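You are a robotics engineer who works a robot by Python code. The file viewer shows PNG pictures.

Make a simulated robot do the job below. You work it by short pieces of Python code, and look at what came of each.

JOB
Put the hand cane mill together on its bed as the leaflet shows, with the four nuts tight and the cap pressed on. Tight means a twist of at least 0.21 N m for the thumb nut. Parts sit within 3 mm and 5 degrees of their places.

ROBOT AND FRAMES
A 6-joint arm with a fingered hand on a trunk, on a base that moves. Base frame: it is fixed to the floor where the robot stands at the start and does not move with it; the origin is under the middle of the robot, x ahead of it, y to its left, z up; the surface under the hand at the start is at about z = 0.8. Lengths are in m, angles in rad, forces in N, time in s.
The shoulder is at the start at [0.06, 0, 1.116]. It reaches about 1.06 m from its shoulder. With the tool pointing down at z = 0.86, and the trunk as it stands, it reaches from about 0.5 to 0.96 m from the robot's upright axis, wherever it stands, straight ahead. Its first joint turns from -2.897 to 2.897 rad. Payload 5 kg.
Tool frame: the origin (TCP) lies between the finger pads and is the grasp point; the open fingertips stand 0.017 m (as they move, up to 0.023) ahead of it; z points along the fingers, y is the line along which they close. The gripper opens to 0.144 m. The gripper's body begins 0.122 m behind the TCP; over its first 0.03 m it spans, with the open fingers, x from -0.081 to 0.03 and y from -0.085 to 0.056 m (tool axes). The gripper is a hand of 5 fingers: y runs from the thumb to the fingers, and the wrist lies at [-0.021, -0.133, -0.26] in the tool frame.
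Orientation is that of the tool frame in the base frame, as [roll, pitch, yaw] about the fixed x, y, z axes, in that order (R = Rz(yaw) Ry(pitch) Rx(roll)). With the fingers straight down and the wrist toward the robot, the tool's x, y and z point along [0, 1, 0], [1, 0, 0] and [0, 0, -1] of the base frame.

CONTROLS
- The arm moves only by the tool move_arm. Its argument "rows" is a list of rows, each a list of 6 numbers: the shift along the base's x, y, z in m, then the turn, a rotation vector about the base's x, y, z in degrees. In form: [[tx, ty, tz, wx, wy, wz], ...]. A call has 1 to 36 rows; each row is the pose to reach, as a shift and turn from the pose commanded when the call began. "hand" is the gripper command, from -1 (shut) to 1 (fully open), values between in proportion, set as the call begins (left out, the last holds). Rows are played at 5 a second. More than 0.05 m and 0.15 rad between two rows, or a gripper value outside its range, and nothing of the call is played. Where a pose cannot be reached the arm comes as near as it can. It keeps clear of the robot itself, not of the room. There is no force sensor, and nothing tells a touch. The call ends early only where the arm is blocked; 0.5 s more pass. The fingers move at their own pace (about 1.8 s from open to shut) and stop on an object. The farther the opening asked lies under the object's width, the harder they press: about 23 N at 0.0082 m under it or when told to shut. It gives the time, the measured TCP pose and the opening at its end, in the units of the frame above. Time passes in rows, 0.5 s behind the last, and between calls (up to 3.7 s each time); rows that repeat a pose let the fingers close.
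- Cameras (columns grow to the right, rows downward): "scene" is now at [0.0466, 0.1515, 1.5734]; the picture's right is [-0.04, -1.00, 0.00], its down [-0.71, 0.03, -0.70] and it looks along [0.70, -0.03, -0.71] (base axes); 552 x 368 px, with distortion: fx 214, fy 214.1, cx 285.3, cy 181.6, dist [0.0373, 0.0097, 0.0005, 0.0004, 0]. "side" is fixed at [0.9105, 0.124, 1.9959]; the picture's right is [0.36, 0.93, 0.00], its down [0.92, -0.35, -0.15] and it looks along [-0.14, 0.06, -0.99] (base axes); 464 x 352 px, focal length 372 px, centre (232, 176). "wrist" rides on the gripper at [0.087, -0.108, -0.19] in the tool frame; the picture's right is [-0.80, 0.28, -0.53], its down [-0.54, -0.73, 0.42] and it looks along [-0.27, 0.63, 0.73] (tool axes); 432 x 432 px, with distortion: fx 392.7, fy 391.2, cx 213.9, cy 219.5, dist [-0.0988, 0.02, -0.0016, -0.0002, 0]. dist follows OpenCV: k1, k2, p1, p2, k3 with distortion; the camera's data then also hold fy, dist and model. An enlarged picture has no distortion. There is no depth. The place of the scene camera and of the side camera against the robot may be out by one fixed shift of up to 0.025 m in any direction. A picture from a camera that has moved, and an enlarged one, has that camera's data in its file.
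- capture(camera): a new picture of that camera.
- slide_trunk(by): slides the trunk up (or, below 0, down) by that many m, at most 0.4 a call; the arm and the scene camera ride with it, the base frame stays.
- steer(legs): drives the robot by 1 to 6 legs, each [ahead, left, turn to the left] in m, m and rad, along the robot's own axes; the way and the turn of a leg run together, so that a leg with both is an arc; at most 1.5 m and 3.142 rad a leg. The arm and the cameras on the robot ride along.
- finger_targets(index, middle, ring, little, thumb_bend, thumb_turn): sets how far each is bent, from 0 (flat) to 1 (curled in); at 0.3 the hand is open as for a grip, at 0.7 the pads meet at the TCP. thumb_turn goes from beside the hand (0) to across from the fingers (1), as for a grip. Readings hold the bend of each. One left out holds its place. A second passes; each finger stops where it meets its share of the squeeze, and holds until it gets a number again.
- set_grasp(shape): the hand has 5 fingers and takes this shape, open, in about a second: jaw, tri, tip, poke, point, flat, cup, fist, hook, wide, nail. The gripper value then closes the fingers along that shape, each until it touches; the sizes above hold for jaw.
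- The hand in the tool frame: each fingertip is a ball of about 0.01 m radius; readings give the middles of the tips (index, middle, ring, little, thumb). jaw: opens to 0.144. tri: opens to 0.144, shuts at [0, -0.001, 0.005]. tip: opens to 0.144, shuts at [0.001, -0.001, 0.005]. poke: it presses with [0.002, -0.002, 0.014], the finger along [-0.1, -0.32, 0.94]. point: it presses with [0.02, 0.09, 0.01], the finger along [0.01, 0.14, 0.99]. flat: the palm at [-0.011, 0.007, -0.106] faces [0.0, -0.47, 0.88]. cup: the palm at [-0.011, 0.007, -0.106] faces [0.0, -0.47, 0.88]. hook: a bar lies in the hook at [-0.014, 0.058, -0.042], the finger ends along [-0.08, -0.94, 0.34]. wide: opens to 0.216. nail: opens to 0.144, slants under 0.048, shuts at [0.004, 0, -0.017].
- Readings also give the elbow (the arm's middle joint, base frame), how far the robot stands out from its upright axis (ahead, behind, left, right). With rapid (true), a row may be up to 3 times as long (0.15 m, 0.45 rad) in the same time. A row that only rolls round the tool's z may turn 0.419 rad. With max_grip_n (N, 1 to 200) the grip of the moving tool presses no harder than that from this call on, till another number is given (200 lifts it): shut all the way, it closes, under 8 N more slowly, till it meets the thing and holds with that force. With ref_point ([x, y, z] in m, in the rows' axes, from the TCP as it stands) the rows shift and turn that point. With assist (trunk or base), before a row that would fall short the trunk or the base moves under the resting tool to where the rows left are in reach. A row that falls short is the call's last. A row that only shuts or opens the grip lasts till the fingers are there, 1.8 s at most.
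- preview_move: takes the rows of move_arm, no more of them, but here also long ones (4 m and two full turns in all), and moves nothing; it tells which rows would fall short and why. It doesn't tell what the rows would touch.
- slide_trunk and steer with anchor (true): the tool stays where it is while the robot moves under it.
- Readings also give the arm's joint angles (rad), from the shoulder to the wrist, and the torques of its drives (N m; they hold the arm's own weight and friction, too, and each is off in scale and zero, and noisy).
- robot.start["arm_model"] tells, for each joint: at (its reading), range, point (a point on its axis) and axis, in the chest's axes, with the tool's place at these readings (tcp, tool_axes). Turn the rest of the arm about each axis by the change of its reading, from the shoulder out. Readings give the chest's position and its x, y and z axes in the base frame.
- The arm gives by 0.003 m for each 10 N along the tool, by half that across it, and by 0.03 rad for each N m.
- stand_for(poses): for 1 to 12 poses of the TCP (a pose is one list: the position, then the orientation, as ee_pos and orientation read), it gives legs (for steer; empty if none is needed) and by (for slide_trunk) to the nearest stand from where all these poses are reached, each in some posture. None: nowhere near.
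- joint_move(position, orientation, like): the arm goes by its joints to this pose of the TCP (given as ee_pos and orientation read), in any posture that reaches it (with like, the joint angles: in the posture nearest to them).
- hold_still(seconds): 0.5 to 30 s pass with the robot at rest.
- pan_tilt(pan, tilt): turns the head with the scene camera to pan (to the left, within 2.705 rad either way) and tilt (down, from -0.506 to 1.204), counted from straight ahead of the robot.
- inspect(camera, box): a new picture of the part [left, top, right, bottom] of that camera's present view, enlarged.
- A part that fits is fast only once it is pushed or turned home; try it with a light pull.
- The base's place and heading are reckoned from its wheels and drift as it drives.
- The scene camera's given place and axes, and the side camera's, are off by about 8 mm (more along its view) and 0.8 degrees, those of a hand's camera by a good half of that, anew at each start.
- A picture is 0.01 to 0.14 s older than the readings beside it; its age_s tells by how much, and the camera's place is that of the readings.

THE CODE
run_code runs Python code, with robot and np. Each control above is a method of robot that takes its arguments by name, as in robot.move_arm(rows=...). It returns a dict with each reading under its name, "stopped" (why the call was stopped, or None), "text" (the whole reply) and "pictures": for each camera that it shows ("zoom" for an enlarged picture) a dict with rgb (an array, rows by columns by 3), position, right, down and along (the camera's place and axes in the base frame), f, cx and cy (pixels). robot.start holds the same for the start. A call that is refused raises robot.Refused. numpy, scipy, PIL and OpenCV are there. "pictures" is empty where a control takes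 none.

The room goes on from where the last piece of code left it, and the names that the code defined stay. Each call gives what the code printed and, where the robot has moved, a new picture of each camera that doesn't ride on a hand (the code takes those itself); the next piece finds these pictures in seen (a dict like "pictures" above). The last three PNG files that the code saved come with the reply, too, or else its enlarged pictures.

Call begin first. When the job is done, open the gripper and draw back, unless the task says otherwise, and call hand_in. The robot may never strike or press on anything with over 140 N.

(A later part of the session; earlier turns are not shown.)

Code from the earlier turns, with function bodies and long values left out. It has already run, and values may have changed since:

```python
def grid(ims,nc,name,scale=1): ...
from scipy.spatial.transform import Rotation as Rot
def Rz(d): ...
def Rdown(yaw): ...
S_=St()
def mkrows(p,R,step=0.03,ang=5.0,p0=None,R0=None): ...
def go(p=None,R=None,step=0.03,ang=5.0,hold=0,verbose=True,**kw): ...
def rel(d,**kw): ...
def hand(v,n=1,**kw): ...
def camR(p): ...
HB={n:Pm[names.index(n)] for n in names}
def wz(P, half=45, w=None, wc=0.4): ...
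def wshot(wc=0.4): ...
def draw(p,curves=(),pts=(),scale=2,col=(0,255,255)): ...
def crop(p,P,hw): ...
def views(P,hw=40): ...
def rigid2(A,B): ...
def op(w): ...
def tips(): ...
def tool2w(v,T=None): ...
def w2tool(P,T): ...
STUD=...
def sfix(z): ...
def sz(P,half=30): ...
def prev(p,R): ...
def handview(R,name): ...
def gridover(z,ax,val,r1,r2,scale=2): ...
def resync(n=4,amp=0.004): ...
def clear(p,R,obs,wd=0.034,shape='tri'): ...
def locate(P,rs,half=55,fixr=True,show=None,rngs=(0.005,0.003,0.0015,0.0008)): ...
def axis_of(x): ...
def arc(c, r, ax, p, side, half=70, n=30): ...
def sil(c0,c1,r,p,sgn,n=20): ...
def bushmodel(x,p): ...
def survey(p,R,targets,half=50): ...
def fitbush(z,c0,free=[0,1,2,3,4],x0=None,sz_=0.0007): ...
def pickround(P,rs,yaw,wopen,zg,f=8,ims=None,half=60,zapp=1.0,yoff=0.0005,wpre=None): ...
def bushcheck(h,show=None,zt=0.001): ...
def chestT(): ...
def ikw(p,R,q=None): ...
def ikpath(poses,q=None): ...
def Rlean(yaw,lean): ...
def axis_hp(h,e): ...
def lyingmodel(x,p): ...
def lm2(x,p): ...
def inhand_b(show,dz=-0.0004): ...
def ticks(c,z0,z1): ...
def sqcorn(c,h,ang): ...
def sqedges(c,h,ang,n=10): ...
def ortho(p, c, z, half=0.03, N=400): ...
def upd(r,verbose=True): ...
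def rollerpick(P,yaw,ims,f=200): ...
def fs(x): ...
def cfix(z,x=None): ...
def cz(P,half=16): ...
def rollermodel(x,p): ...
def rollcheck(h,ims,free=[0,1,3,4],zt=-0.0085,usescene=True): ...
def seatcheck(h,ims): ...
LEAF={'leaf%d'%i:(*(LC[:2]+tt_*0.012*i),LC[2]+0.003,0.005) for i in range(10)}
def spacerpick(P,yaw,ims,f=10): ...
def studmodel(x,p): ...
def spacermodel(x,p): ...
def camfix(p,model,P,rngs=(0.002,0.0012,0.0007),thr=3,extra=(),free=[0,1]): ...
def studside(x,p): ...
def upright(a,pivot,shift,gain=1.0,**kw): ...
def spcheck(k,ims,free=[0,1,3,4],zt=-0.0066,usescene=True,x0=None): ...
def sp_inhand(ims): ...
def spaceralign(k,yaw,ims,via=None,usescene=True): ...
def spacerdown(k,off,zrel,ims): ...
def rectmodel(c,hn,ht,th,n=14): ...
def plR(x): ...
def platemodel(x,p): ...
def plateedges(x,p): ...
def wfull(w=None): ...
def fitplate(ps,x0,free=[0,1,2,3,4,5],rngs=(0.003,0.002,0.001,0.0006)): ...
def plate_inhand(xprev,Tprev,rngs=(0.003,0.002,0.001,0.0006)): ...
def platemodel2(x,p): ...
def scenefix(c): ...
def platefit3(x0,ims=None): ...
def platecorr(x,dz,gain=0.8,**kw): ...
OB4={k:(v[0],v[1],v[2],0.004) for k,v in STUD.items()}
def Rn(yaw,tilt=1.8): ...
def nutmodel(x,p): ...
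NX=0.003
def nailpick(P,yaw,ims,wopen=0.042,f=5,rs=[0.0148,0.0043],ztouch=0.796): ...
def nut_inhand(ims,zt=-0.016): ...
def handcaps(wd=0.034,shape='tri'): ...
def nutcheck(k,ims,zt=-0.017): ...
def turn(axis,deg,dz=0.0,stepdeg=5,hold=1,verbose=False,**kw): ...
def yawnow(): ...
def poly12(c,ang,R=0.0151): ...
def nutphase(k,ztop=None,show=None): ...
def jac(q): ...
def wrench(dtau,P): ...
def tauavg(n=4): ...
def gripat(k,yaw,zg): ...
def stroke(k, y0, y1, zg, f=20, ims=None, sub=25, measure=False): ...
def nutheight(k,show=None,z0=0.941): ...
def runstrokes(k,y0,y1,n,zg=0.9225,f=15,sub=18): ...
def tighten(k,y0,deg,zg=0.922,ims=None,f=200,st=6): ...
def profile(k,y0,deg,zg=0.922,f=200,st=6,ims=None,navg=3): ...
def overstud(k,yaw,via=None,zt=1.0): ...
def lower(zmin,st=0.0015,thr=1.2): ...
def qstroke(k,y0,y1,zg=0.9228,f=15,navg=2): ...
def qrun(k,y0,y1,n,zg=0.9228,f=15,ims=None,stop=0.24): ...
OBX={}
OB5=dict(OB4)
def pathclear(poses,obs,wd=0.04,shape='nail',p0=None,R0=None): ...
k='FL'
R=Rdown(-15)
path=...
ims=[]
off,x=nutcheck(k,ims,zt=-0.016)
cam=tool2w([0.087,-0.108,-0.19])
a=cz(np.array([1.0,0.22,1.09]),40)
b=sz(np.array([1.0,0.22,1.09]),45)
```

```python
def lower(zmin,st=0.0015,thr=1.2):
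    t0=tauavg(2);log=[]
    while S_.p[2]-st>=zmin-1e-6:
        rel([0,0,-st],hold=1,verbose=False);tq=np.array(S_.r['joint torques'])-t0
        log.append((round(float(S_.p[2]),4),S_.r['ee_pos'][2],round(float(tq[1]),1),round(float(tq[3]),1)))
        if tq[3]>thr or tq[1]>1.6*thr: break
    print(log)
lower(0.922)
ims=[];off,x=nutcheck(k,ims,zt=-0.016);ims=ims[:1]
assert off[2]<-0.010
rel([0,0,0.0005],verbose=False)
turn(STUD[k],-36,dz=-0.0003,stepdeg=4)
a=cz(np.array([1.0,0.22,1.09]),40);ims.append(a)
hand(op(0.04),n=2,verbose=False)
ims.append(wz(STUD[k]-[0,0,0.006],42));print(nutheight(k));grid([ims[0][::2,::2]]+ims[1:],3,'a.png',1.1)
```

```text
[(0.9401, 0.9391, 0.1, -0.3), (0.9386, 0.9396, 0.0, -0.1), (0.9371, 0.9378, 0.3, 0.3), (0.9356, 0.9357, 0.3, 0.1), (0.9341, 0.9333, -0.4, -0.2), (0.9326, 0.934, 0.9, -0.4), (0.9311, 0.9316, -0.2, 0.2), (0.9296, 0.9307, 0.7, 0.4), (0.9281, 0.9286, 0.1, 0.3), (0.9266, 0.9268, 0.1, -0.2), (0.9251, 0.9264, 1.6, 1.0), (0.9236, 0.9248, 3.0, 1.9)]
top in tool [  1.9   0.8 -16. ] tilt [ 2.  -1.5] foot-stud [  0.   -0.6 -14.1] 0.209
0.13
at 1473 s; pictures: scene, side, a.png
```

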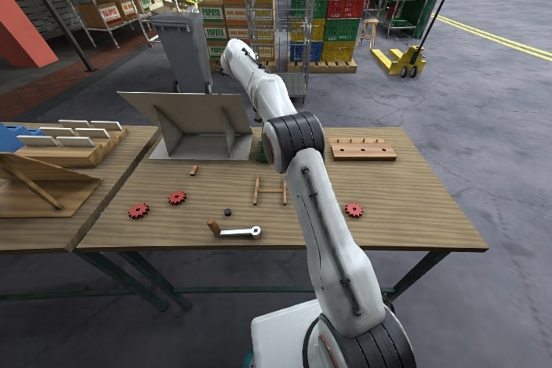

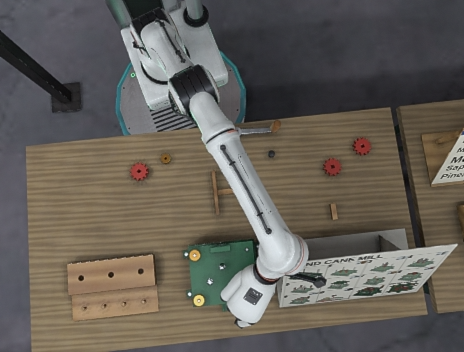

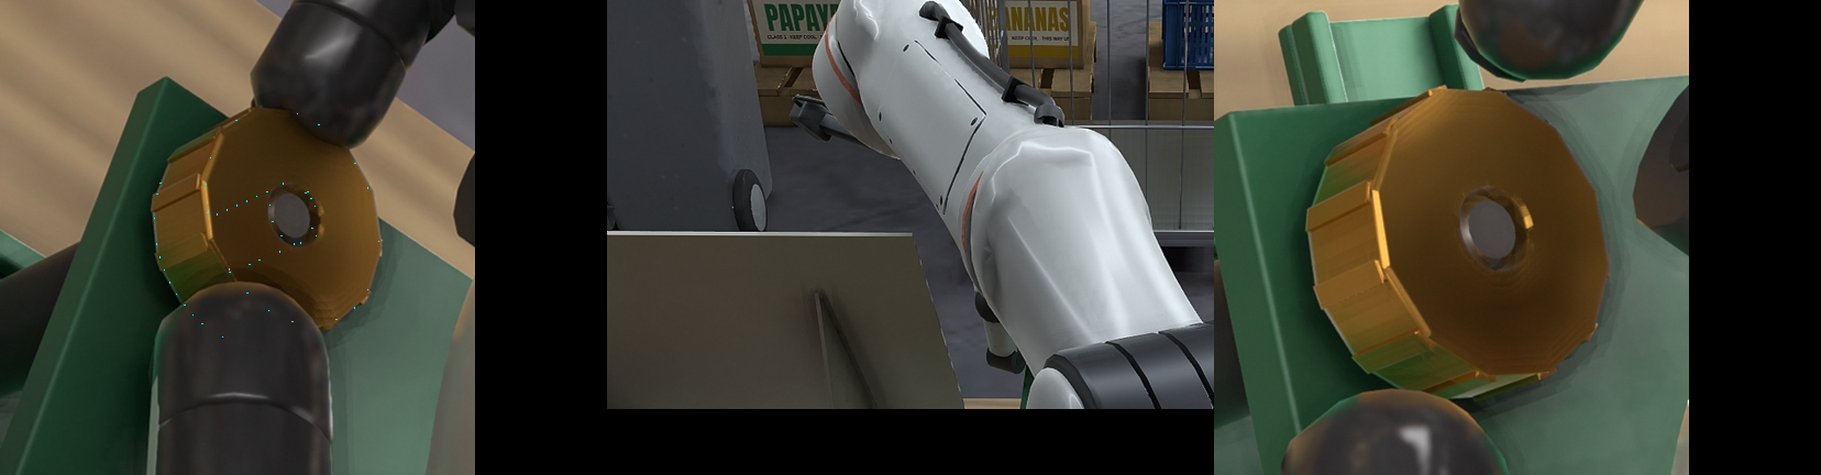

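```python
ims=[];qrun(k,-9,-52,16,zg=0.9232,ims=ims);grid(ims,1,'a.png',1.2)
```

```text
FL 0 w 0.0215 F [3.  1.7 0.9] Tz -0.05 h -0.06 err [-0.   0.7  0.6]
FL 1 w 0.0229 F [1.9 1.9 0. ] Tz -0.02 h -0.16 err [-1.1  0.6  0.4]
FL 2 w 0.0213 F [ 2.2  2.  -1.5] Tz -0.05 h -0.11 err [-0.7 -0.4  0.5]
FL 3 w 0.0218 F [1.4 2.  0.8] Tz -0.10 h -0.48 err [-1.6 -0.4  0.9]
FL 4 w 0.0226 F [2.  1.8 0. ] Tz -0.07 h -0.5 err [ 0.1 -0.9  0.3]
FL 5 w 0.0227 F [2.3 1.2 0.4] Tz -0.08 h -0.71 err [-0.3  0.   0.6]
FL 6 w 0.0226 F [2.2 1.  0. ] Tz -0.08 h -0.76 err [ 0.5  0.4 -0.2]
FL 7 w 0.023 F [1.3 1.9 0.6] Tz -0.05 h -1.1 err [ 0.2 -0.6  0.3]
FL 8 w 0.0234 F [ 1.9  1.8 -0.1] Tz -0.05 h -1.14 err [1.  1.2 1.7]
FL 9 w 0.0247 F [2.4 1.1 0.7] Tz -0.06 h -1.39 err [-0.5 -0.3  0. ]
FL 10 w 0.0234 F [2.6 1.7 0.5] Tz -0.09 h -1.43 err [-1.1 -1.  -0.5]
FL 11 w 0.0226 F [1.6 1.5 1.7] Tz -0.06 h -1.88 err [-0.1 -0.2 -0.2]
FL 12 w 0.0233 F [ 1.6  2.  -0.4] Tz -0.06 h -1.8 err [-0.3  1.1 -0.6]
FL 13 w 0.0231 F [2.8 1.2 0.4] Tz -0.06 h -2.02 err [ 0.9 -0.2  0.4]
FL 14 w 0.0231 F [1.6 2.  0.2] Tz -0.01 h -2.12 err [0.2 0.5 1.1]
FL 15 w 0.0232 F [2.  1.3 0.1] Tz -0.04 h -2.23 err [-0.6 -0.3  1.8]
at 1627 s; pictures: scene, side, a.png
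```

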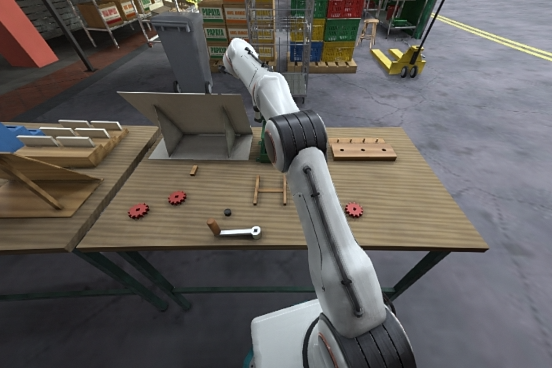

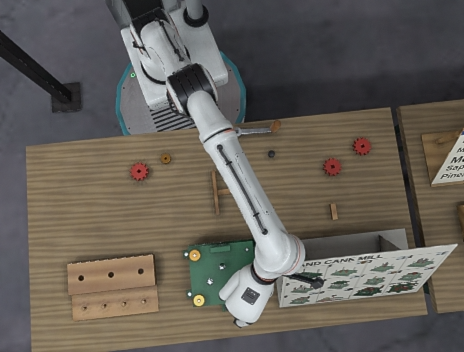

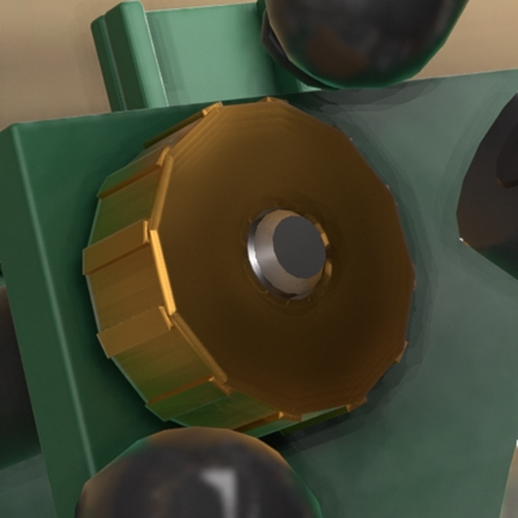

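```python
ims=[];qrun(k,-9,-52,19,zg=0.9222,ims=ims,stop=0.2);grid(ims,1,'a.png',1.2)
```

```text
FL 0 w 0.0239 F [ 2.3  2.2 -0.7] Tz -0.07 h -2.41 err [-0.9 -0.2  0.1]
FL 1 w 0.0232 F [1.6 2.  0.7] Tz -0.03 h -2.47 err [0.2 0.5 0. ]
FL 2 w 0.023 F [2.2 1.6 0.2] Tz -0.08 h -2.62 err [-1.1 -0.6 -0.3]
FL 3 w 0.0251 F [2.2 1.  0.1] Tz -0.05 h -2.82 err [-0.2  0.1 -0.2]
FL 4 w 0.0247 F [1.8 1.3 0.5] Tz -0.09 h -1.41 err [0.7 1.2 0.8]
FL 5 w 0.0235 F [ 2.2  1.3 -0.2] Tz -0.06 h -3.05 err [-0.3 -0.7  0.1]
FL 6 w 0.023 F [ 1.2  2.3 -2.2] Tz -0.02 h -1.71 err [ 0.5  0.8 -0.4]
FL 7 w 0.0229 F [2.2 1.5 0.6] Tz -0.03 h -3.42 err [-2.1 -0.2 -0.1]
FL 8 w 0.0245 F [2.4 2.  0.4] Tz -0.08 h -3.52 err [-0.5  0.   0.3]
FL 9 w 0.022 F [1.8 1.5 0.7] Tz -0.02 h -3.75 err [0.4 0.4 0. ]
FL 10 w 0.0226 F [ 2.4  1.6 -1. ] Tz -0.06 h -3.9 err [ 0.5 -0.1  0.6]
FL 11 w 0.0232 F [1.8 1.9 0.5] Tz -0.07 h -3.99 err [-0.4 -0.3  0. ]
FL 12 w 0.0223 F [2.2 1.6 0.3] Tz -0.08 h -2.63 err [1.2 0.3 0.1]
FL 13 w 0.0234 F [2.1 1.4 0.6] Tz -0.04 h -4.28 err [ 0.7 -0.4 -0.8]
FL 14 w 0.0225 F [2.4 1.5 0.3] Tz -0.06 h -4.44 err [0.1 1.  1.4]
FL 15 w 0.022 F [ 2.5  2.2 -2.2] Tz -0.09 h -4.57 err [-0.2  0.5 -0.4]
FL 16 w 0.0237 F [-2.3  2.8 -2.6] Tz -0.28 h -4.66 err [-0.7  0.2  0.8]
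at 1789 s; pictures: scene, side, a.png
```

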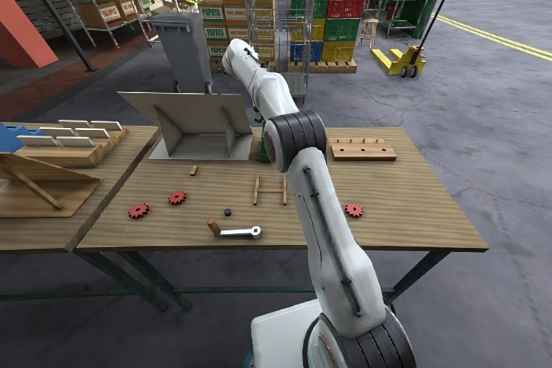

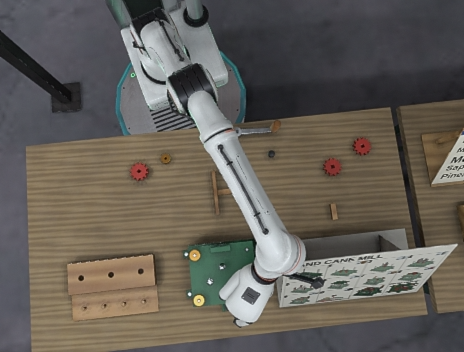

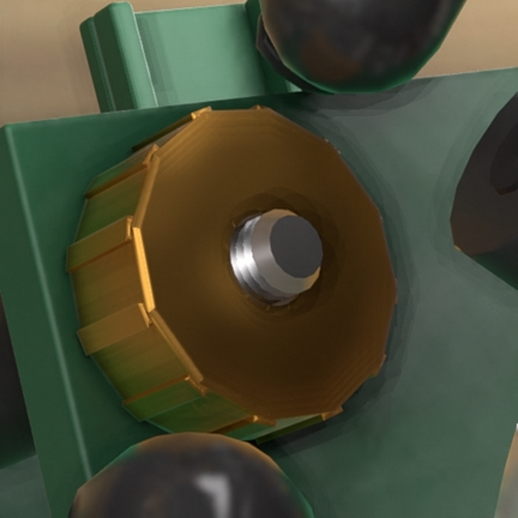

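```python
ims=[];D=profile('FL',-15,-36,ims=ims,navg=2);grid(ims,2,'a.png',1.3)
```

```text
FL w 0.0222 tau7 [0.11 0.18 0.44 0.34 0.35 0.48] twist [-0.13 -0.16 -0.33 -0.32 -0.37 -0.43] release [ 3.97  3.88 -3.44 -0.02  0.03 -0.38] 0.43
at 1815 s; pictures: scene, side, a.png
```

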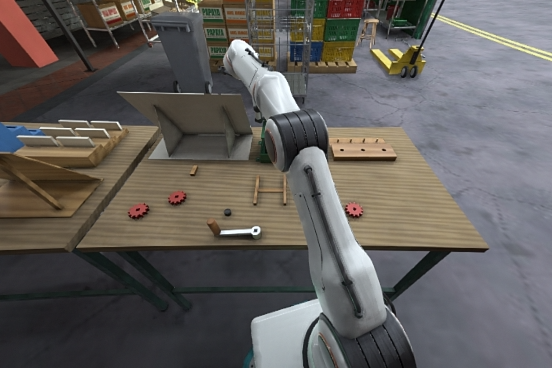

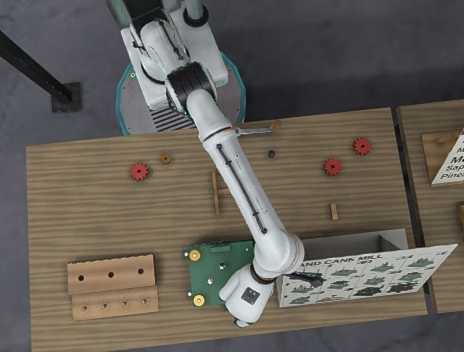

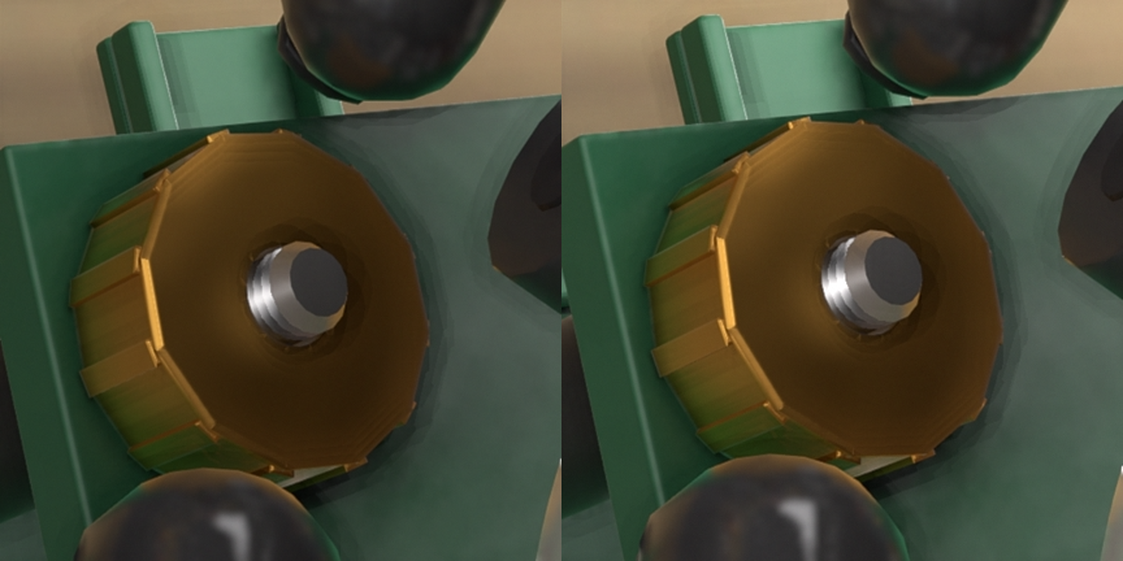

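```python
rel([0,0,0.03],step=0.008,verbose=False);turn(STUD[k],30,stepdeg=6,hold=0);go(np.r_[S_.p[:2],1.0],verbose=False)
go([0.82,0.06,1.02],Rdown(-15),verbose=False)
N3=np.array([0.6047,0.0158,0.8114]);G1=np.array([0.6144,-0.0761,0.812])
print([ (j['range']) for j in robot.start['arm_model']['joints']] if 'joints' in robot.start['arm_model'] else robot.start['arm_model'])
for nm,P in (('N3',N3),('G1',G1),('crank',np.array([0.62,0.30,0.82]))):
  print(nm)
  for sgn in (1,-1):
    q=np.array(S_.r['joint angles'])
    for yaw in range(0,181,15):
        q,e=ikw(np.r_[P[:2],0.795],Rdown(-15+sgn*yaw),q);print('  ',-15+sgn*yaw,np.round(q,2),round(e,4))
```

```text
{'at': [0.55083, -0.21694, 0.0, 2.00416, 0.18082, 0.97267, -1.02067], 'range': [[-2.86234, 2.86234], [-1.46608, 2.05949], [0.0, 0.0], [0.03491, 2.56563], [-2.86234, 2.86234], [-2.86234, 2.86234], [-3.00197, 3.00197]], 'point': [[0.0596, 0.0, -0.1714], [0.0596, 0.0, 0.0003], [0.0401, 0.0119, 0.1039], [0.0271, 0.0198, 0.3541], [0.1435, -0.0517, 0.3642], [0.3758, -0.1943, 0.3044], [0.4179, -0.1943, 0.2485]], 'axis': [[0.0004, 0.0, -1.0], [0.5233, 0.8521, 0.0002], [0.0, 0.0, 0.0], [0.5233, 0.8521, 0.0002], [0.8323, -0.5111, -0.2144], [0.8905, 0.4527, 0.0451], [0.6021, 0.0, -0.7984]], 'slides': [False, False, False, False, False, False, False], 'tcp': [0.5092, -0.173, 0.0442], 'tool_axes': [[0.0, 1.0, 0.0], [1.0, 0.0, 0.0004], [0.0004, 0.0, -1.0]]}
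N3
   -15 [ 0.45 -0.32  0.    2.57  0.21  0.43 -0.57] 0.0416
   0 [ 0.58 -0.29  0.    2.57  0.62  0.58 -1.36] 0.0296
   15 [ 0.67 -0.25  0.    2.57  0.73  0.75 -1.84] 0.0111
   30 [ 0.71 -0.18  0.    2.52  0.67  0.93 -2.14] 0.0
   45 [ 0.72 -0.08  0.    2.42  0.54  1.1  -2.36] 0.0
   60 [ 0.69  0.01  0.    2.32  0.39  1.26 -2.54] 0.0
   75 [ 0.66  0.09  0.    2.23  0.24  1.4  -2.72] 0.0
   90 [ 0.6   0.16  0.    2.14  0.1   1.53 -2.9 ] 0.0
   105 [ 0.51  0.21  0.    2.07 -0.05  1.61 -3.  ] 0.0132
   120 [ 0.38  0.22  0.    2.05 -0.17  1.62 -3.  ] 0.0476
   135 [ 0.25  0.22  0.    2.07 -0.28  1.59 -3.  ] 0.0812
   150 [ 0.12  0.2   0.    2.12 -0.39  1.53 -3.  ] 0.1122
   165 [-0.    0.19  0.    2.19 -0.5   1.45 -3.  ] 0.1392
   -15 [ 0.45 -0.32  0.    2.57  0.21  0.43 -0.57] 0.0416
   -30 [ 0.29 -0.33  0.    2.57 -0.49  0.46  0.43] 0.0446
   -45 [ 0.13 -0.31  0.    2.57 -0.92  0.66  1.07] 0.038
   -60 [ 0.02 -0.27  0.    2.57 -1.09  0.87  1.43] 0.0233
   -75 [-0.05 -0.24  0.    2.57 -1.14  1.03  1.68] 0.0029
   -90 [-0.08 -0.14  0.    2.48 -1.11  1.2   1.82] 0.0
   -105 [-0.07 -0.04  0.    2.38 -1.05  1.35  1.92] 0.0
   -120 [-0.05  0.04  0.    2.29 -0.99  1.49  2.01] 0.0
   -135 [-0.    0.12  0.    2.19 -0.93  1.6   2.1 ] 0.0
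   -150 [ 0.06  0.18  0.    2.11 -0.86  1.7   2.2 ] 0.0
   -165 [ 0.12  0.23  0.    2.04 -0.78  1.78  2.3 ] 0.0
   -180 [ 0.19  0.27  0.    2.   -0.69  1.83  2.42] 0.0
   -195 [ 0.26  0.29  0.    1.97 -0.58  1.85  2.56] 0.0
G1
   -15 [ 0.74 -0.24  0.    2.57  0.8   0.41 -1.37] 0.0018
   0 [ 0.82 -0.16  0.    2.5   0.83  0.64 -1.79] 0.0
   15 [ 0.87 -0.07  0.    2.41  0.72  0.86 -2.06] 0.0
   30 [ 0.88  0.02  0.    2.31  0.58  1.05 -2.27] 0.0
   45 [ 0.87  0.11  0.    2.21  0.43  1.23 -2.47] 0.0
   60 [ 0.84  0.19  0.    2.11  0.28  1.39 -2.65] 0.0
   75 [ 0.8   0.26  0.    2.01  0.12  1.53 -2.84] 0.0
   90 [ 0.74  0.31  0.    1.93 -0.03  1.65 -3.  ] 0.0037
   105 [ 0.62  0.33  0.    1.9  -0.16  1.66 -3.  ] 0.0416
   120 [ 0.49  0.32  0.    1.92 -0.28  1.63 -3.  ] 0.0787
   135 [ 0.37  0.3   0.    1.97 -0.39  1.57 -3.  ] 0.113
   150 [ 0.26  0.28  0.    2.06 -0.5   1.48 -3.  ] 0.1429
   165 [ 0.15  0.25  0.    2.17 -0.63  1.37 -3.  ] 0.1669
   -15 [ 0.74 -0.24  0.    2.57  0.8   0.41 -1.37] 0.0018
   -30 [ 0.62 -0.26  0.    2.57  0.2   0.26 -0.4 ] 0.012
   -45 [ 0.48 -0.26  0.    2.57 -0.74  0.35  0.79] 0.0132
   -60 [ 0.36 -0.24  0.    2.57 -1.09  0.57  1.32] 0.0053
   -75 [ 0.26 -0.19  0.    2.52 -1.17  0.8   1.57] 0.0
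   -90 [ 0.21 -0.1   0.    2.44 -1.15  1.02  1.7 ] 0.0
   -105 [ 0.19 -0.01  0.    2.34 -1.11  1.2   1.81] 0.0
   -120 [ 0.19  0.08  0.    2.24 -1.06  1.37  1.9 ] 0.0
   -135 [ 0.22  0.17  0.    2.13 -1.    1.52  1.98] 0.0
   -150 [ 0.25  0.24  0.    2.04 -0.94  1.65  2.07] 0.0
   -165 [ 0.31  0.3   0.    1.95 -0.87  1.76  2.17] 0.0
   -180 [ 0.36  0.35  0.    1.88 -0.8   1.85  2.27] 0.0
   -195 [ 0.43  0.38  0.    1.83 -0.71  1.9   2.4 ] 0.0
crank
   -15 [-0.73 -0.22  0.    2.55 -1.16  0.77  1.54] 0.0
   0 [-0.63 -0.26  0.    2.57 -1.03  0.55  1.23] 0.0116
   15 [-0.5  -0.27  0.    2.57 -0.6   0.34  0.6 ] 0.0181
   30 [-0.36 -0.26  0.    2.57  0.33  0.29 -0.6 ] 0.0152
   45 [-0.24 -0.24  0.    2.57  0.8   0.46 -1.45] 0.0036
   60 [-0.16 -0.17  0.    2.51  0.81  0.69 -1.84] 0.0
   75 [-0.12 -0.07  0.    2.41  0.69  0.9  -2.1 ] 0.0
   90 [-0.11  0.02  0.    2.31  0.55  1.08 -2.31] 0.0
   105 [-0.13  0.11  0.    2.21  0.4   1.25 -2.51] 0.0
   120 [-0.16  0.18  0.    2.11  0.25  1.41 -2.69] 0.0
   135 [-0.21  0.25  0.    2.02  0.09  1.55 -2.87] 0.0
   150 [-0.28  0.3   0.    1.94 -0.06  1.65 -3.  ] 0.0106
   165 [-0.41  0.31  0.    1.92 -0.18  1.65 -3.  ] 0.048
   -15 [-0.73 -0.22  0.    2.55 -1.16  0.77  1.54] 0.0
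   -30 [-0.79 -0.13  0.    2.47 -1.16  0.99  1.69] 0.0
   -45 [-0.82 -0.04  0.    2.38 -1.12  1.18  1.8 ] 0.0
   -60 [-0.82  0.05  0.    2.27 -1.06  1.34  1.89] 0.0
   -75 [-0.8   0.14  0.    2.17 -1.01  1.49  1.98] 0.0
   -90 [-0.76  0.21  0.    2.07 -0.95  1.62  2.06] 0.0
   -105 [-0.71  0.28  0.    1.99 -0.88  1.74  2.16] 0.0
   -120 [-0.65  0.33  0.    1.91 -0.81  1.83  2.26] 0.0
   -135 [-0.59  0.36  0.    1.86 -0.72  1.89  2.38] 0.0
   -150 [-0.52  0.39  0.    1.83 -0.62  1.91  2.53] 0.0
   -165 [-0.46  0.39  0.    1.82 -0.5   1.9   2.69] 0.0
   -180 [-0.39  0.38  0.    1.84 -0.36  1.86  2.86] 0.0
   -195 [-0.31  0.36  0.    1.87 -0.22  1.8   3.  ] 0.0083
at 1821 s; pictures: scene, side
```

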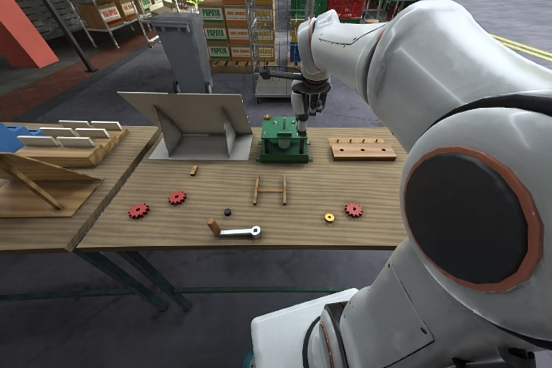

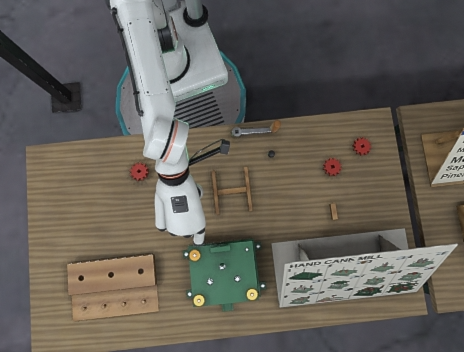

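```python
R=Rdown(50)
path=[([0.72,0.03,1.0],R),(np.r_[N3[:2],0.92]-R@[NX,0,0],R),(np.r_[N3[:2],0.793]-R@[NX,0,0],R)]
ikpath(path)
rows=[[float(v) for v in np.r_[np.array(p)-S_.p,Rot.from_matrix(R_@S_.R.T).as_rotvec(degrees=True)]] for p,R_ in path]
t=robot.preview_move(rows=rows)['text'];print(t)
for p,R_ in path[:2]: go(p,R_,hold=1)
ims=[];P,e=locate(N3,[0.0148,0.0043],show=ims);ims.append(wshot());grid(ims,2,'a.png',1.3)
```

```text
[0.72 0.03 1.  ] q [ 0.51 -0.05  0.    1.84  0.22  1.52 -2.  ] err 0.0000 min|q6| 0.87
[0.607  0.0139 0.92  ] q [ 0.71 -0.23  0.    2.22  0.26  1.48 -2.27] err 0.0000 min|q6| 1.48
[0.607  0.0139 0.793 ] q [ 0.71 -0.04  0.    2.38  0.49  1.15 -2.42] err 0.0000 min|q6| 1.15
every row is in reach
fingertips at the last pose, as now bent (base frame): [[0.624, 0.038, 0.809], [0.613, 0.002, 0.86], [0.628, -0.017, 0.872], [0.639, -0.028, 0.881], [0.585, -0.008, 0.811]]
t=1824.8 pos [0.7201 0.0303 1.0001] err mm [0.1 0.3 0.1] deg [-0.19  0.01 -0.03] w 0.0394 stop None
t=1826.5 pos [0.6073 0.0128 0.9198] err mm [ 0.3 -1.1 -0.2] deg [-0.08  0.14 -0.08] w 0.0394 stop None
locate [0.6015 0.0137 0.8114 0.0148 0.0043] d mm [-3.2 -2.1  0. ] res 0.201 99
at 1826 s; pictures: scene, side, a.png
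```

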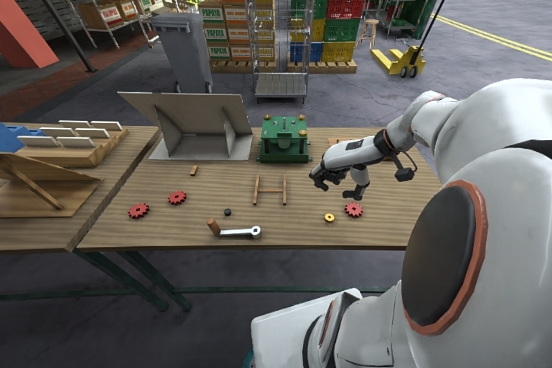

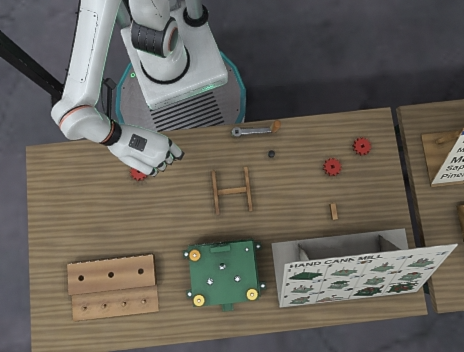

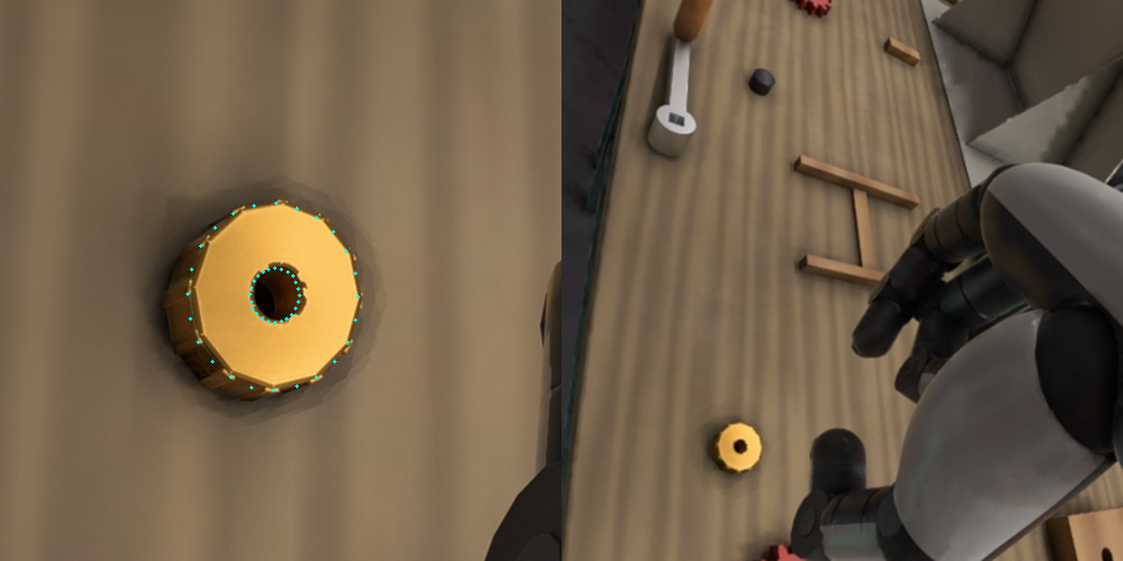

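```python
ims=[];N3=nailpick(P+[0.0005,0,0],50,ims);x,z=nut_inhand(ims);grid(ims,3,'a.png',1.2)
k='NL';OB5['FL']=(STUD['FL'][0],STUD['FL'][1],0.9423,0.0155)
OB6={a:b for a,b in OB5.items() if a!='NL'}
for y in range(90,-121,-6):
    c=clear(*gripat(k,y,0.922),OB6,0.04,'nail');q,e=ikw(*gripat(k,y,0.922),np.array([0,0.4,0,1.4,np.clip(y/60,-1,0.2),1,-y/40]));print(y,round(float(c[0])*1e3,1),c[1],np.round(c[2],3),np.round(q,2),round(e,3))
```

```text
locate [0.6027 0.0144 0.8114 0.0148 0.0043] d mm [0.7 0.7 0. ] res 0.072 130
t=1829.9 pos [0.6051 0.0131 0.8033] err mm [-0.2  0.2  0.3] deg [-0.16  0.21 -0.08] w 0.0404 stop None
[-1.32, -15.46, -0.1, -12.68, 1.83, 1.41, -0.12]
locate [0.6033 0.0139 0.8114 0.0148 0.0043] d mm [ 0.6 -0.5  0. ] res 0.084 139
0.798 0.7982 -15.45 -12.59
0.7968 0.7974 -15.07 -12.53
0.7956 0.796 -15.26 -12.49
0.7944 0.7955 -14.98 -12.6
0.7932 0.7947 -15.04 -12.24
0.792 0.7942 -13.81 -11.25
t=1835.5 pos [0.6056 0.0129 0.7934] err mm [0.3 0.  1.4] deg [-0.03  0.02 -0.14] w 0.0249 stop None
[[ 0.0032  0.0205 -0.0167]
 [ 0.002  -0.0251 -0.0177]]
t=1836.9 pos [0.6067 0.012  0.8079] err mm [ 1.4 -0.9 -0.1] deg [-0.15  0.05 -0.14] w 0.0224 stop None
[[ 0.0044  0.0203 -0.0157]
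 [ 0.0039 -0.0245 -0.0168]]
nut tilt [1.2 1.4] 0.119 top in tool [  3.4  -0.5 -16. ]
90 3.2 tab7 [ 0.003 -0.045 -0.021] [ 0.15  0.92  0.    0.64 -0.05  2.05 -2.37] 0.0
84 -1.7 tab7 [ 0.003 -0.048 -0.023] [ 0.16  0.84  0.    0.77  0.03  1.9  -2.25] 0.0
78 -6.5 tab7 [ 0.003 -0.048 -0.023] [ 0.16  0.78  0.    0.89  0.1   1.77 -2.13] 0.0
72 -9.9 tab7 [ 0.003 -0.048 -0.023] [ 0.16  0.72  0.    0.98  0.16  1.64 -2.02] 0.0
66 -11.1 tab7 [ 0.003 -0.045 -0.021] [ 0.16  0.66  0.    1.07  0.2   1.53 -1.91] 0.0
60 -11.0 tab7 [ 0.003 -0.045 -0.021] [ 0.16  0.61  0.    1.15  0.24  1.42 -1.8 ] 0.0
54 -9.5 tab7 [ 0.003 -0.048 -0.023] [ 0.15  0.57  0.    1.22  0.27  1.31 -1.68] 0.0
48 -5.4 tab7 [ 0.003 -0.048 -0.023] [ 0.15  0.52  0.    1.29  0.29  1.21 -1.56] 0.0
42 -0.6 tab7 [ 0.003 -0.048 -0.023] [ 0.13  0.48  0.    1.35  0.3   1.11 -1.43] 0.0
36 4.3 tab7 [ 0.003 -0.045 -0.021] [ 0.12  0.45  0.    1.4   0.29  1.02 -1.3 ] 0.0
30 7.9 sN [-0.057 -0.003 -0.06 ] [ 0.11  0.42  0.    1.45  0.27  0.93 -1.15] 0.0
24 3.9 sN [-0.057 -0.003 -0.06 ] [ 0.09  0.39  0.    1.49  0.22  0.86 -0.98] 0.0
18 1.6 sN [-0.057 -0.003 -0.06 ] [ 0.07  0.37  0.    1.52  0.16  0.79 -0.8 ] 0.0
12 -0.1 sN [-0.059  0.004 -0.06 ] [ 0.05  0.35  0.    1.55  0.07  0.74 -0.6 ] 0.0
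6 -2.7 sN [-0.061  0.014 -0.059] [ 0.02  0.33  0.    1.57 -0.05  0.7  -0.39] 0.0
0 -6.2 sN [-0.063  0.022 -0.058] [-0.    0.32  0.    1.58 -0.18  0.69 -0.17] 0.0
-6 -9.9 sN [-0.064  0.025 -0.058] [-0.03  0.32  0.    1.58 -0.32  0.7   0.05] 0.0
-12 -9.0 sN [-0.064  0.026 -0.062] [-0.05  0.32  0.    1.58 -0.46  0.73  0.25] 0.0
-18 -4.0 sN [-0.064  0.026 -0.062] [-0.08  0.33  0.    1.58 -0.59  0.78  0.43] 0.0
-24 2.4 sN [-0.043  0.035 -0.062] [-0.1   0.34  0.    1.56 -0.69  0.84  0.58] 0.0
-30 3.3 sN [-0.043  0.035 -0.062] [-0.13  0.35  0.    1.54 -0.78  0.92  0.71] 0.0
-36 3.9 sL [ 0.005  0.06  -0.028] [-0.15  0.37  0.    1.51 -0.86  1.    0.81] 0.0
-42 3.2 sL [ 0.005  0.06  -0.028] [-0.17  0.4   0.    1.47 -0.92  1.1   0.9 ] 0.0
-48 4.7 sL [ 0.005  0.06  -0.028] [-0.19  0.43  0.    1.43 -0.98  1.19  0.97] 0.0
-54 7.8 sL [ 0.005  0.062 -0.031] [-0.2   0.46  0.    1.38 -1.02  1.29  1.03] 0.0
-60 8.4 sN [ 0.009  0.072 -0.052] [-0.21  0.5   0.    1.33 -1.07  1.4   1.08] 0.0
-66 0.9 sN [ 0.009  0.072 -0.052] [-0.22  0.54  0.    1.27 -1.11  1.51  1.12] 0.0
-72 -6.2 sN [ 0.009  0.072 -0.052] [-0.23  0.58  0.    1.2  -1.14  1.62  1.15] 0.0
-78 -11.9 sN [ 0.009  0.072 -0.052] [-0.23  0.63  0.    1.13 -1.18  1.73  1.17] 0.0
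-84 -12.8 sN [ 0.009  0.072 -0.052] [-0.24  0.68  0.    1.05 -1.23  1.85  1.18] 0.0
-90 -8.0 sN [ 0.009  0.072 -0.052] [-0.24  0.73  0.    0.96 -1.27  1.98  1.18] 0.0
-96 -1.3 tab7 [ 0.004  0.048 -0.021] [-0.23  0.79  0.    0.86 -1.33  2.11  1.17] 0.0
-102 -6.4 tab7 [ 0.004  0.048 -0.021] [-0.23  0.86  0.    0.74 -1.42  2.27  1.13] 0.0
-108 -11.1 tab7 [ 0.004  0.048 -0.021] [-0.22  0.95  0.    0.59 -1.54  2.47  1.04] 0.0
-114 -12.6 tab7 [ 0.004  0.044 -0.02 ] [-0.22  1.09  0.    0.34 -1.87  2.86  0.73] 0.0
-120 -12.5 tab7 [ 0.004  0.044 -0.02 ] [-0.21  1.06  0.    0.39 -1.84  2.86  0.83] 0.01
at 1837 s; pictures: scene, side, a.png
```

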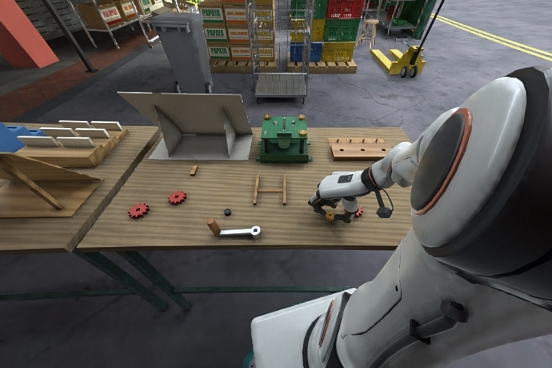

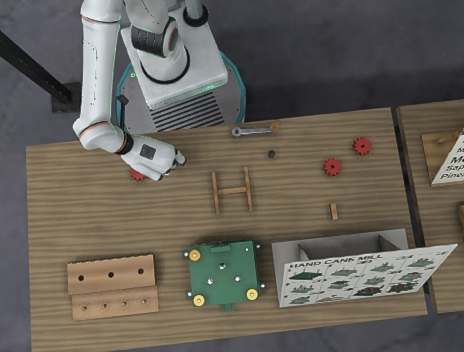

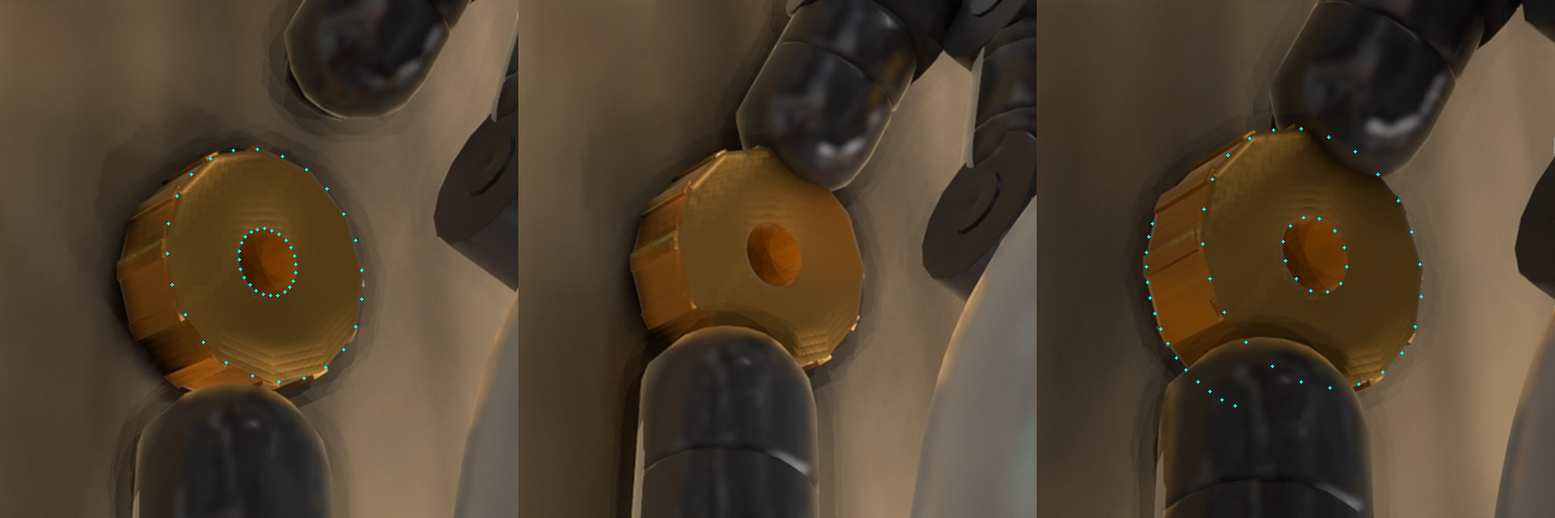

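```python
def gripl(k,yaw,zg,lean):
    R=Rlean(yaw,lean);c=np.r_[STUD[k][:2],zg+0.011]
    return c-R@[NX,-0.0005,-0.011],R
OB6['sN']=(HB['bN'][0],HB['bN'][1],0.968,0.008);OB6['pin']=(HB['bN'][0],HB['bN'][1],0.982,0.0045)
for lean in (0,-6,-10,-14,-18):
    print(lean,[(y,round(float(c[0])*1e3),c[1]) for y in range(42,-73,-6) for c in [clear(*gripl(k,y,0.9225,lean),OB6,0.039,'nail')]])
```

```text
0 [(42, 0, 'tab7'), (36, 4, 'tab7'), (30, 9, 'tab7'), (24, 7, 'pin'), (18, 5, 'pin'), (12, 3, 'pin'), (6, 1, 'pin'), (0, -3, 'pin'), (-6, -6, 'pin'), (-12, -6, 'pin'), (-18, -1, 'pin'), (-24, 4, 'sN'), (-30, 6, 'sN'), (-36, 5, 'sL'), (-42, 4, 'sL'), (-48, 5, 'sL'), (-54, 8, 'sL'), (-60, 9, 'sN'), (-66, 2, 'sN'), (-72, -4, 'sN')]
-6 [(42, 1, 'leaf0'), (36, 4, 'leaf0'), (30, 8, 'leafb1'), (24, 13, 'leafb1'), (18, 11, 'pin'), (12, 9, 'pin'), (6, 7, 'pin'), (0, 3, 'pin'), (-6, 0, 'pin'), (-12, 0, 'pin'), (-18, 3, 'pin'), (-24, 8, 'pin'), (-30, 8, 'sL'), (-36, 5, 'sL'), (-42, 4, 'sL'), (-48, 4, 'sL'), (-54, 7, 'sL'), (-60, 11, 'sN'), (-66, 5, 'sN'), (-72, -1, 'sN')]
-10 [(42, 0, 'leaf0'), (36, 2, 'leaf0'), (30, 7, 'leafb1'), (24, 11, 'leafb1'), (18, 16, 'pin'), (12, 14, 'pin'), (6, 12, 'pin'), (0, 9, 'pin'), (-6, 5, 'pin'), (-12, 5, 'pin'), (-18, 6, 'pin'), (-24, 10, 'pin'), (-30, 9, 'sL'), (-36, 5, 'sL'), (-42, 4, 'sL'), (-48, 4, 'sL'), (-54, 6, 'sL'), (-60, 10, 'sL'), (-66, 7, 'sN'), (-72, 1, 'sN')]
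-14 [(42, 0, 'leaf0'), (36, 0, 'leaf0'), (30, 4, 'leaf0'), (24, 9, 'leafb1'), (18, 13, 'leaf0'), (12, 15, 'leaf0'), (6, 17, 'pin'), (0, 14, 'pin'), (-6, 11, 'pin'), (-12, 10, 'pin'), (-18, 11, 'pin'), (-24, 13, 'pin'), (-30, 9, 'sL'), (-36, 6, 'sL'), (-42, 4, 'sL'), (-48, 3, 'sL'), (-54, 5, 'sL'), (-60, 3, 'lf7'), (-66, -2, 'lf6'), (-72, -2, 'lf0')]
-18 [(42, 0, 'leaf0'), (36, -1, 'leaf0'), (30, 2, 'leaf0'), (24, 6, 'leaf0'), (18, 9, 'leaf0'), (12, 11, 'leaf0'), (6, 12, 'leaf0'), (0, 14, 'leaf0'), (-6, 16, 'leaf0'), (-12, 15, 'pin'), (-18, 16, 'pin'), (-24, 14, 'sL'), (-30, 9, 'sL'), (-36, 6, 'sL'), (-42, 3, 'sL'), (-48, 3, 'sL'), (-54, 4, 'sL'), (-60, -9, 'lf7'), (-66, -11, 'lf7'), (-72, -12, 'lf0')]
at 1837 s; pictures: none, as the robot has not moved
```

```python
R=Rdown(-30)
go(np.r_[S_.p[:2],0.84],step=0.008,verbose=False)
path=[(np.r_[S_.p[:2],0.95],S_.R),([0.75,0.05,1.0],Rdown(30)),([0.84,0.13,1.0],R),(np.r_[STUD[k][:2],1.0]-R@[NX,0,0],R),(np.r_[STUD[k][:2],0.975]-R@[NX,0,0],R)]
ikpath(path);pathclear(path,OB6)
for p,R_ in path: go(p,R_,step=0.025,verbose=False)
go(np.r_[STUD[k][:2],0.957]-R@[NX,0,0],step=0.006,hold=2)
ims=[];off,x=nutcheck(k,ims,zt=-0.016);grid(ims,2,'a.png',0.9)
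```

```text
[0.6053 0.0129 0.95  ] q [ 0.71 -0.26  0.    2.16  0.21  1.56 -2.25] err 0.0000 min|q6| 1.35
[0.75 0.05 1.  ] q [ 0.4  -0.12  0.    1.91  0.27  1.19 -1.49] err 0.0000 min|q6| 1.19
[0.84 0.13 1.  ] q [-0.12 -0.01  0.    1.8  -0.77  1.02  0.6 ] err 0.0000 min|q6| 0.82
[0.9542 0.1474 1.    ] q [-0.13  0.32  0.    1.39 -0.77  1.11  0.54] err 0.0000 min|q6| 1.04
[0.9542 0.1474 0.975 ] q [-0.13  0.33  0.    1.44 -0.77  1.04  0.59] err 0.0000 min|q6| 1.04
[0.605 0.013 0.95 ] clear 209.4 mm NR [-0.065  0.035 -0.118]
[0.75 0.05 1.  ] clear 129.7 mm tab0 [ 0.004  0.058 -0.024]
[0.84 0.13 1.  ] clear 74.3 mm tab5 [ 0.004  0.058 -0.024]
[0.954 0.147 1.   ] clear 45.9 mm pin [ 0.004  0.058 -0.024]
[0.954 0.147 0.975] clear 29.8 mm pin [-0.042  0.032 -0.043]
t=1849.5 pos [0.9543 0.1484 0.9567] err mm [ 0.1  1.  -0.3] deg [0.2  0.12 0.1 ] w 0.0223 stop None
top in tool [  3.1  -0.4 -16. ] tilt [ 1.9 -3.4] foot-stud [-1.   1.2 18.8] 0.167
at 1850 s; pictures: scene, side, a.png
```

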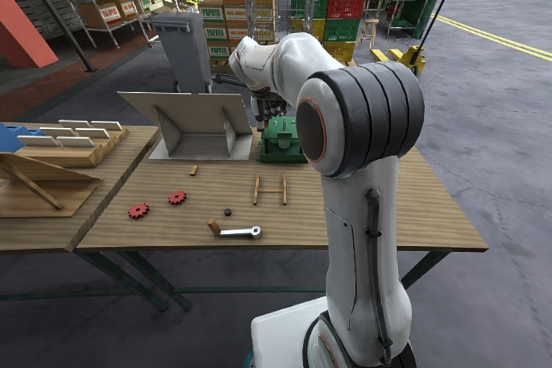

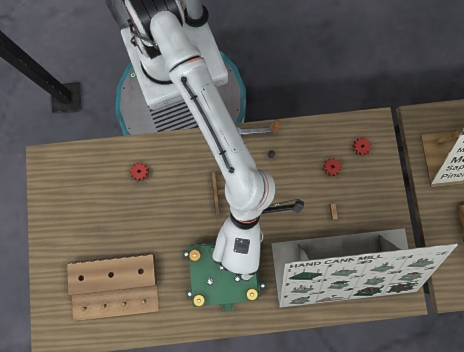

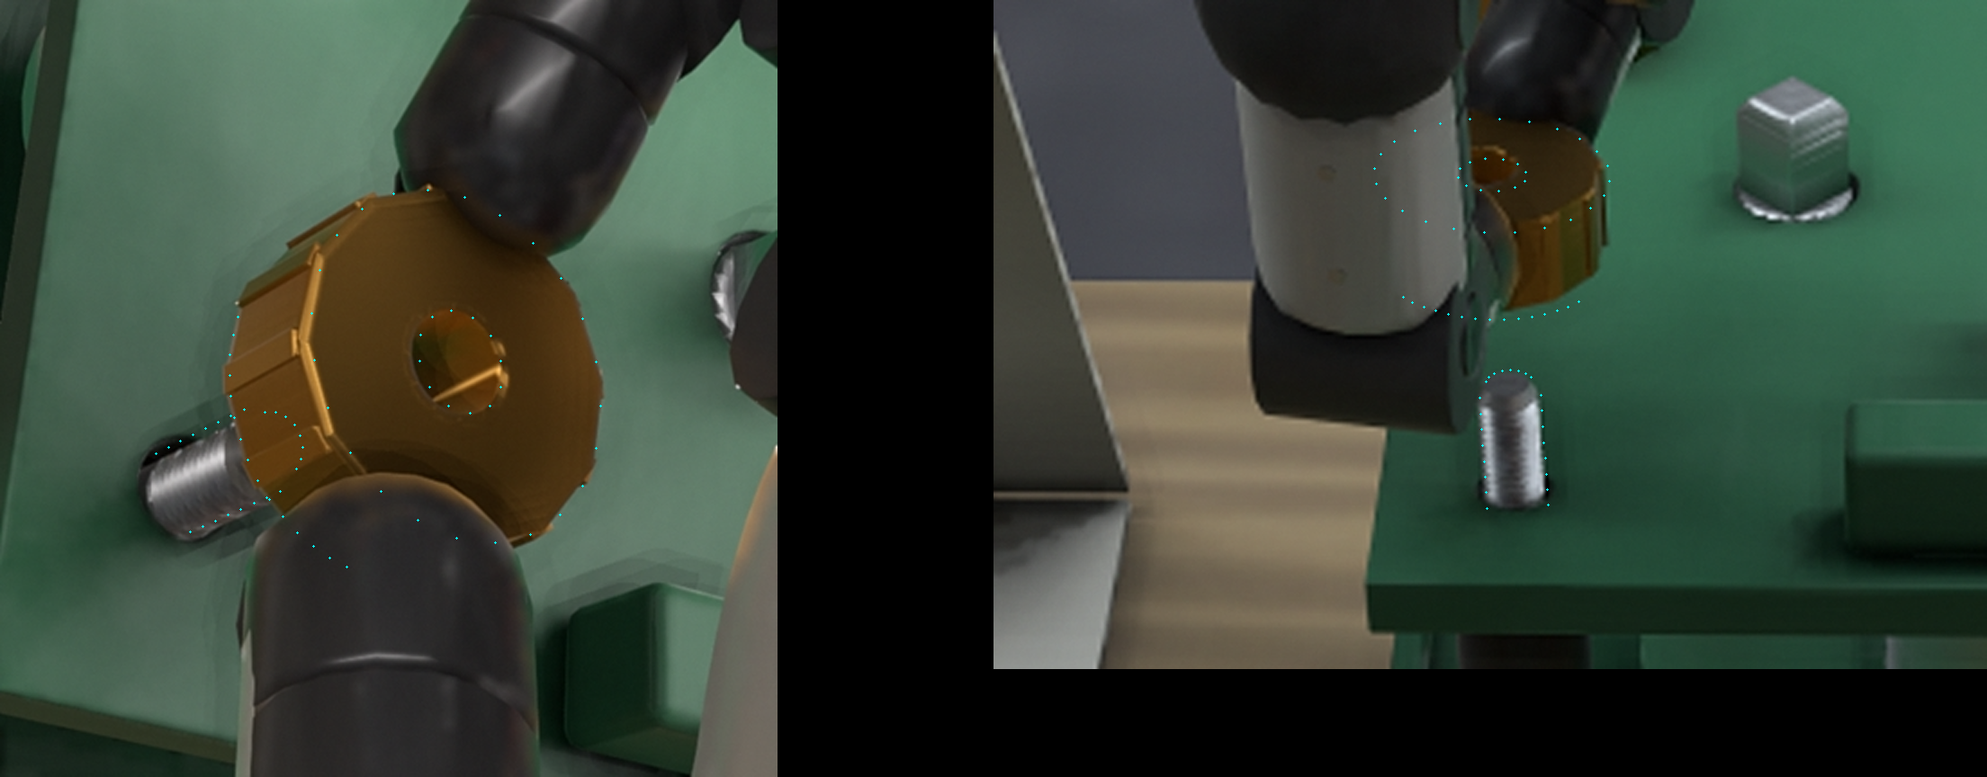

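```python
upright(axis_of(x),STUD[k]+off,[-off[0],-off[1],-off[2]+0.003],gain=0.6,step=.005,ang=2,hold=2)
ims=[];off,x=nutcheck(k,ims,zt=-0.016);grid(ims,2,'a.png',0.9)
for d in (0,-10,-20,-30):
    p=S_.p-[0,0,0.017];ax=np.r_[STUD[k][:2],p[2]];print(d,clear(ax+Rz(d)@(p-ax),Rz(d)@S_.R,OB6,0.04,'nail'))
```

```text
t=1850.8 pos [0.9547 0.1455 0.9416] err mm [-0.6 -0.5  0.2] deg [-0.08  0.12  0.18] w 0.0223 stop None
top in tool [  3.3  -0.5 -16. ] tilt [ 0.3 -1. ] foot-stud [ 0.1 -0.2  3.1] 0.159
0 (np.float64(0.006767763510665199), 'sN', array([-0.042,  0.032, -0.043]))
-10 (np.float64(0.004900062167008971), 'sL', array([ 0.004,  0.058, -0.024]))
-20 (np.float64(0.007432430527146245), 'sL', array([ 0.004,  0.058, -0.024]))
-30 (np.float64(0.00930850107362109), 'sN', array([ 0.0065,  0.065 , -0.038 ]))
at 1851 s; pictures: scene, side, a.png
```

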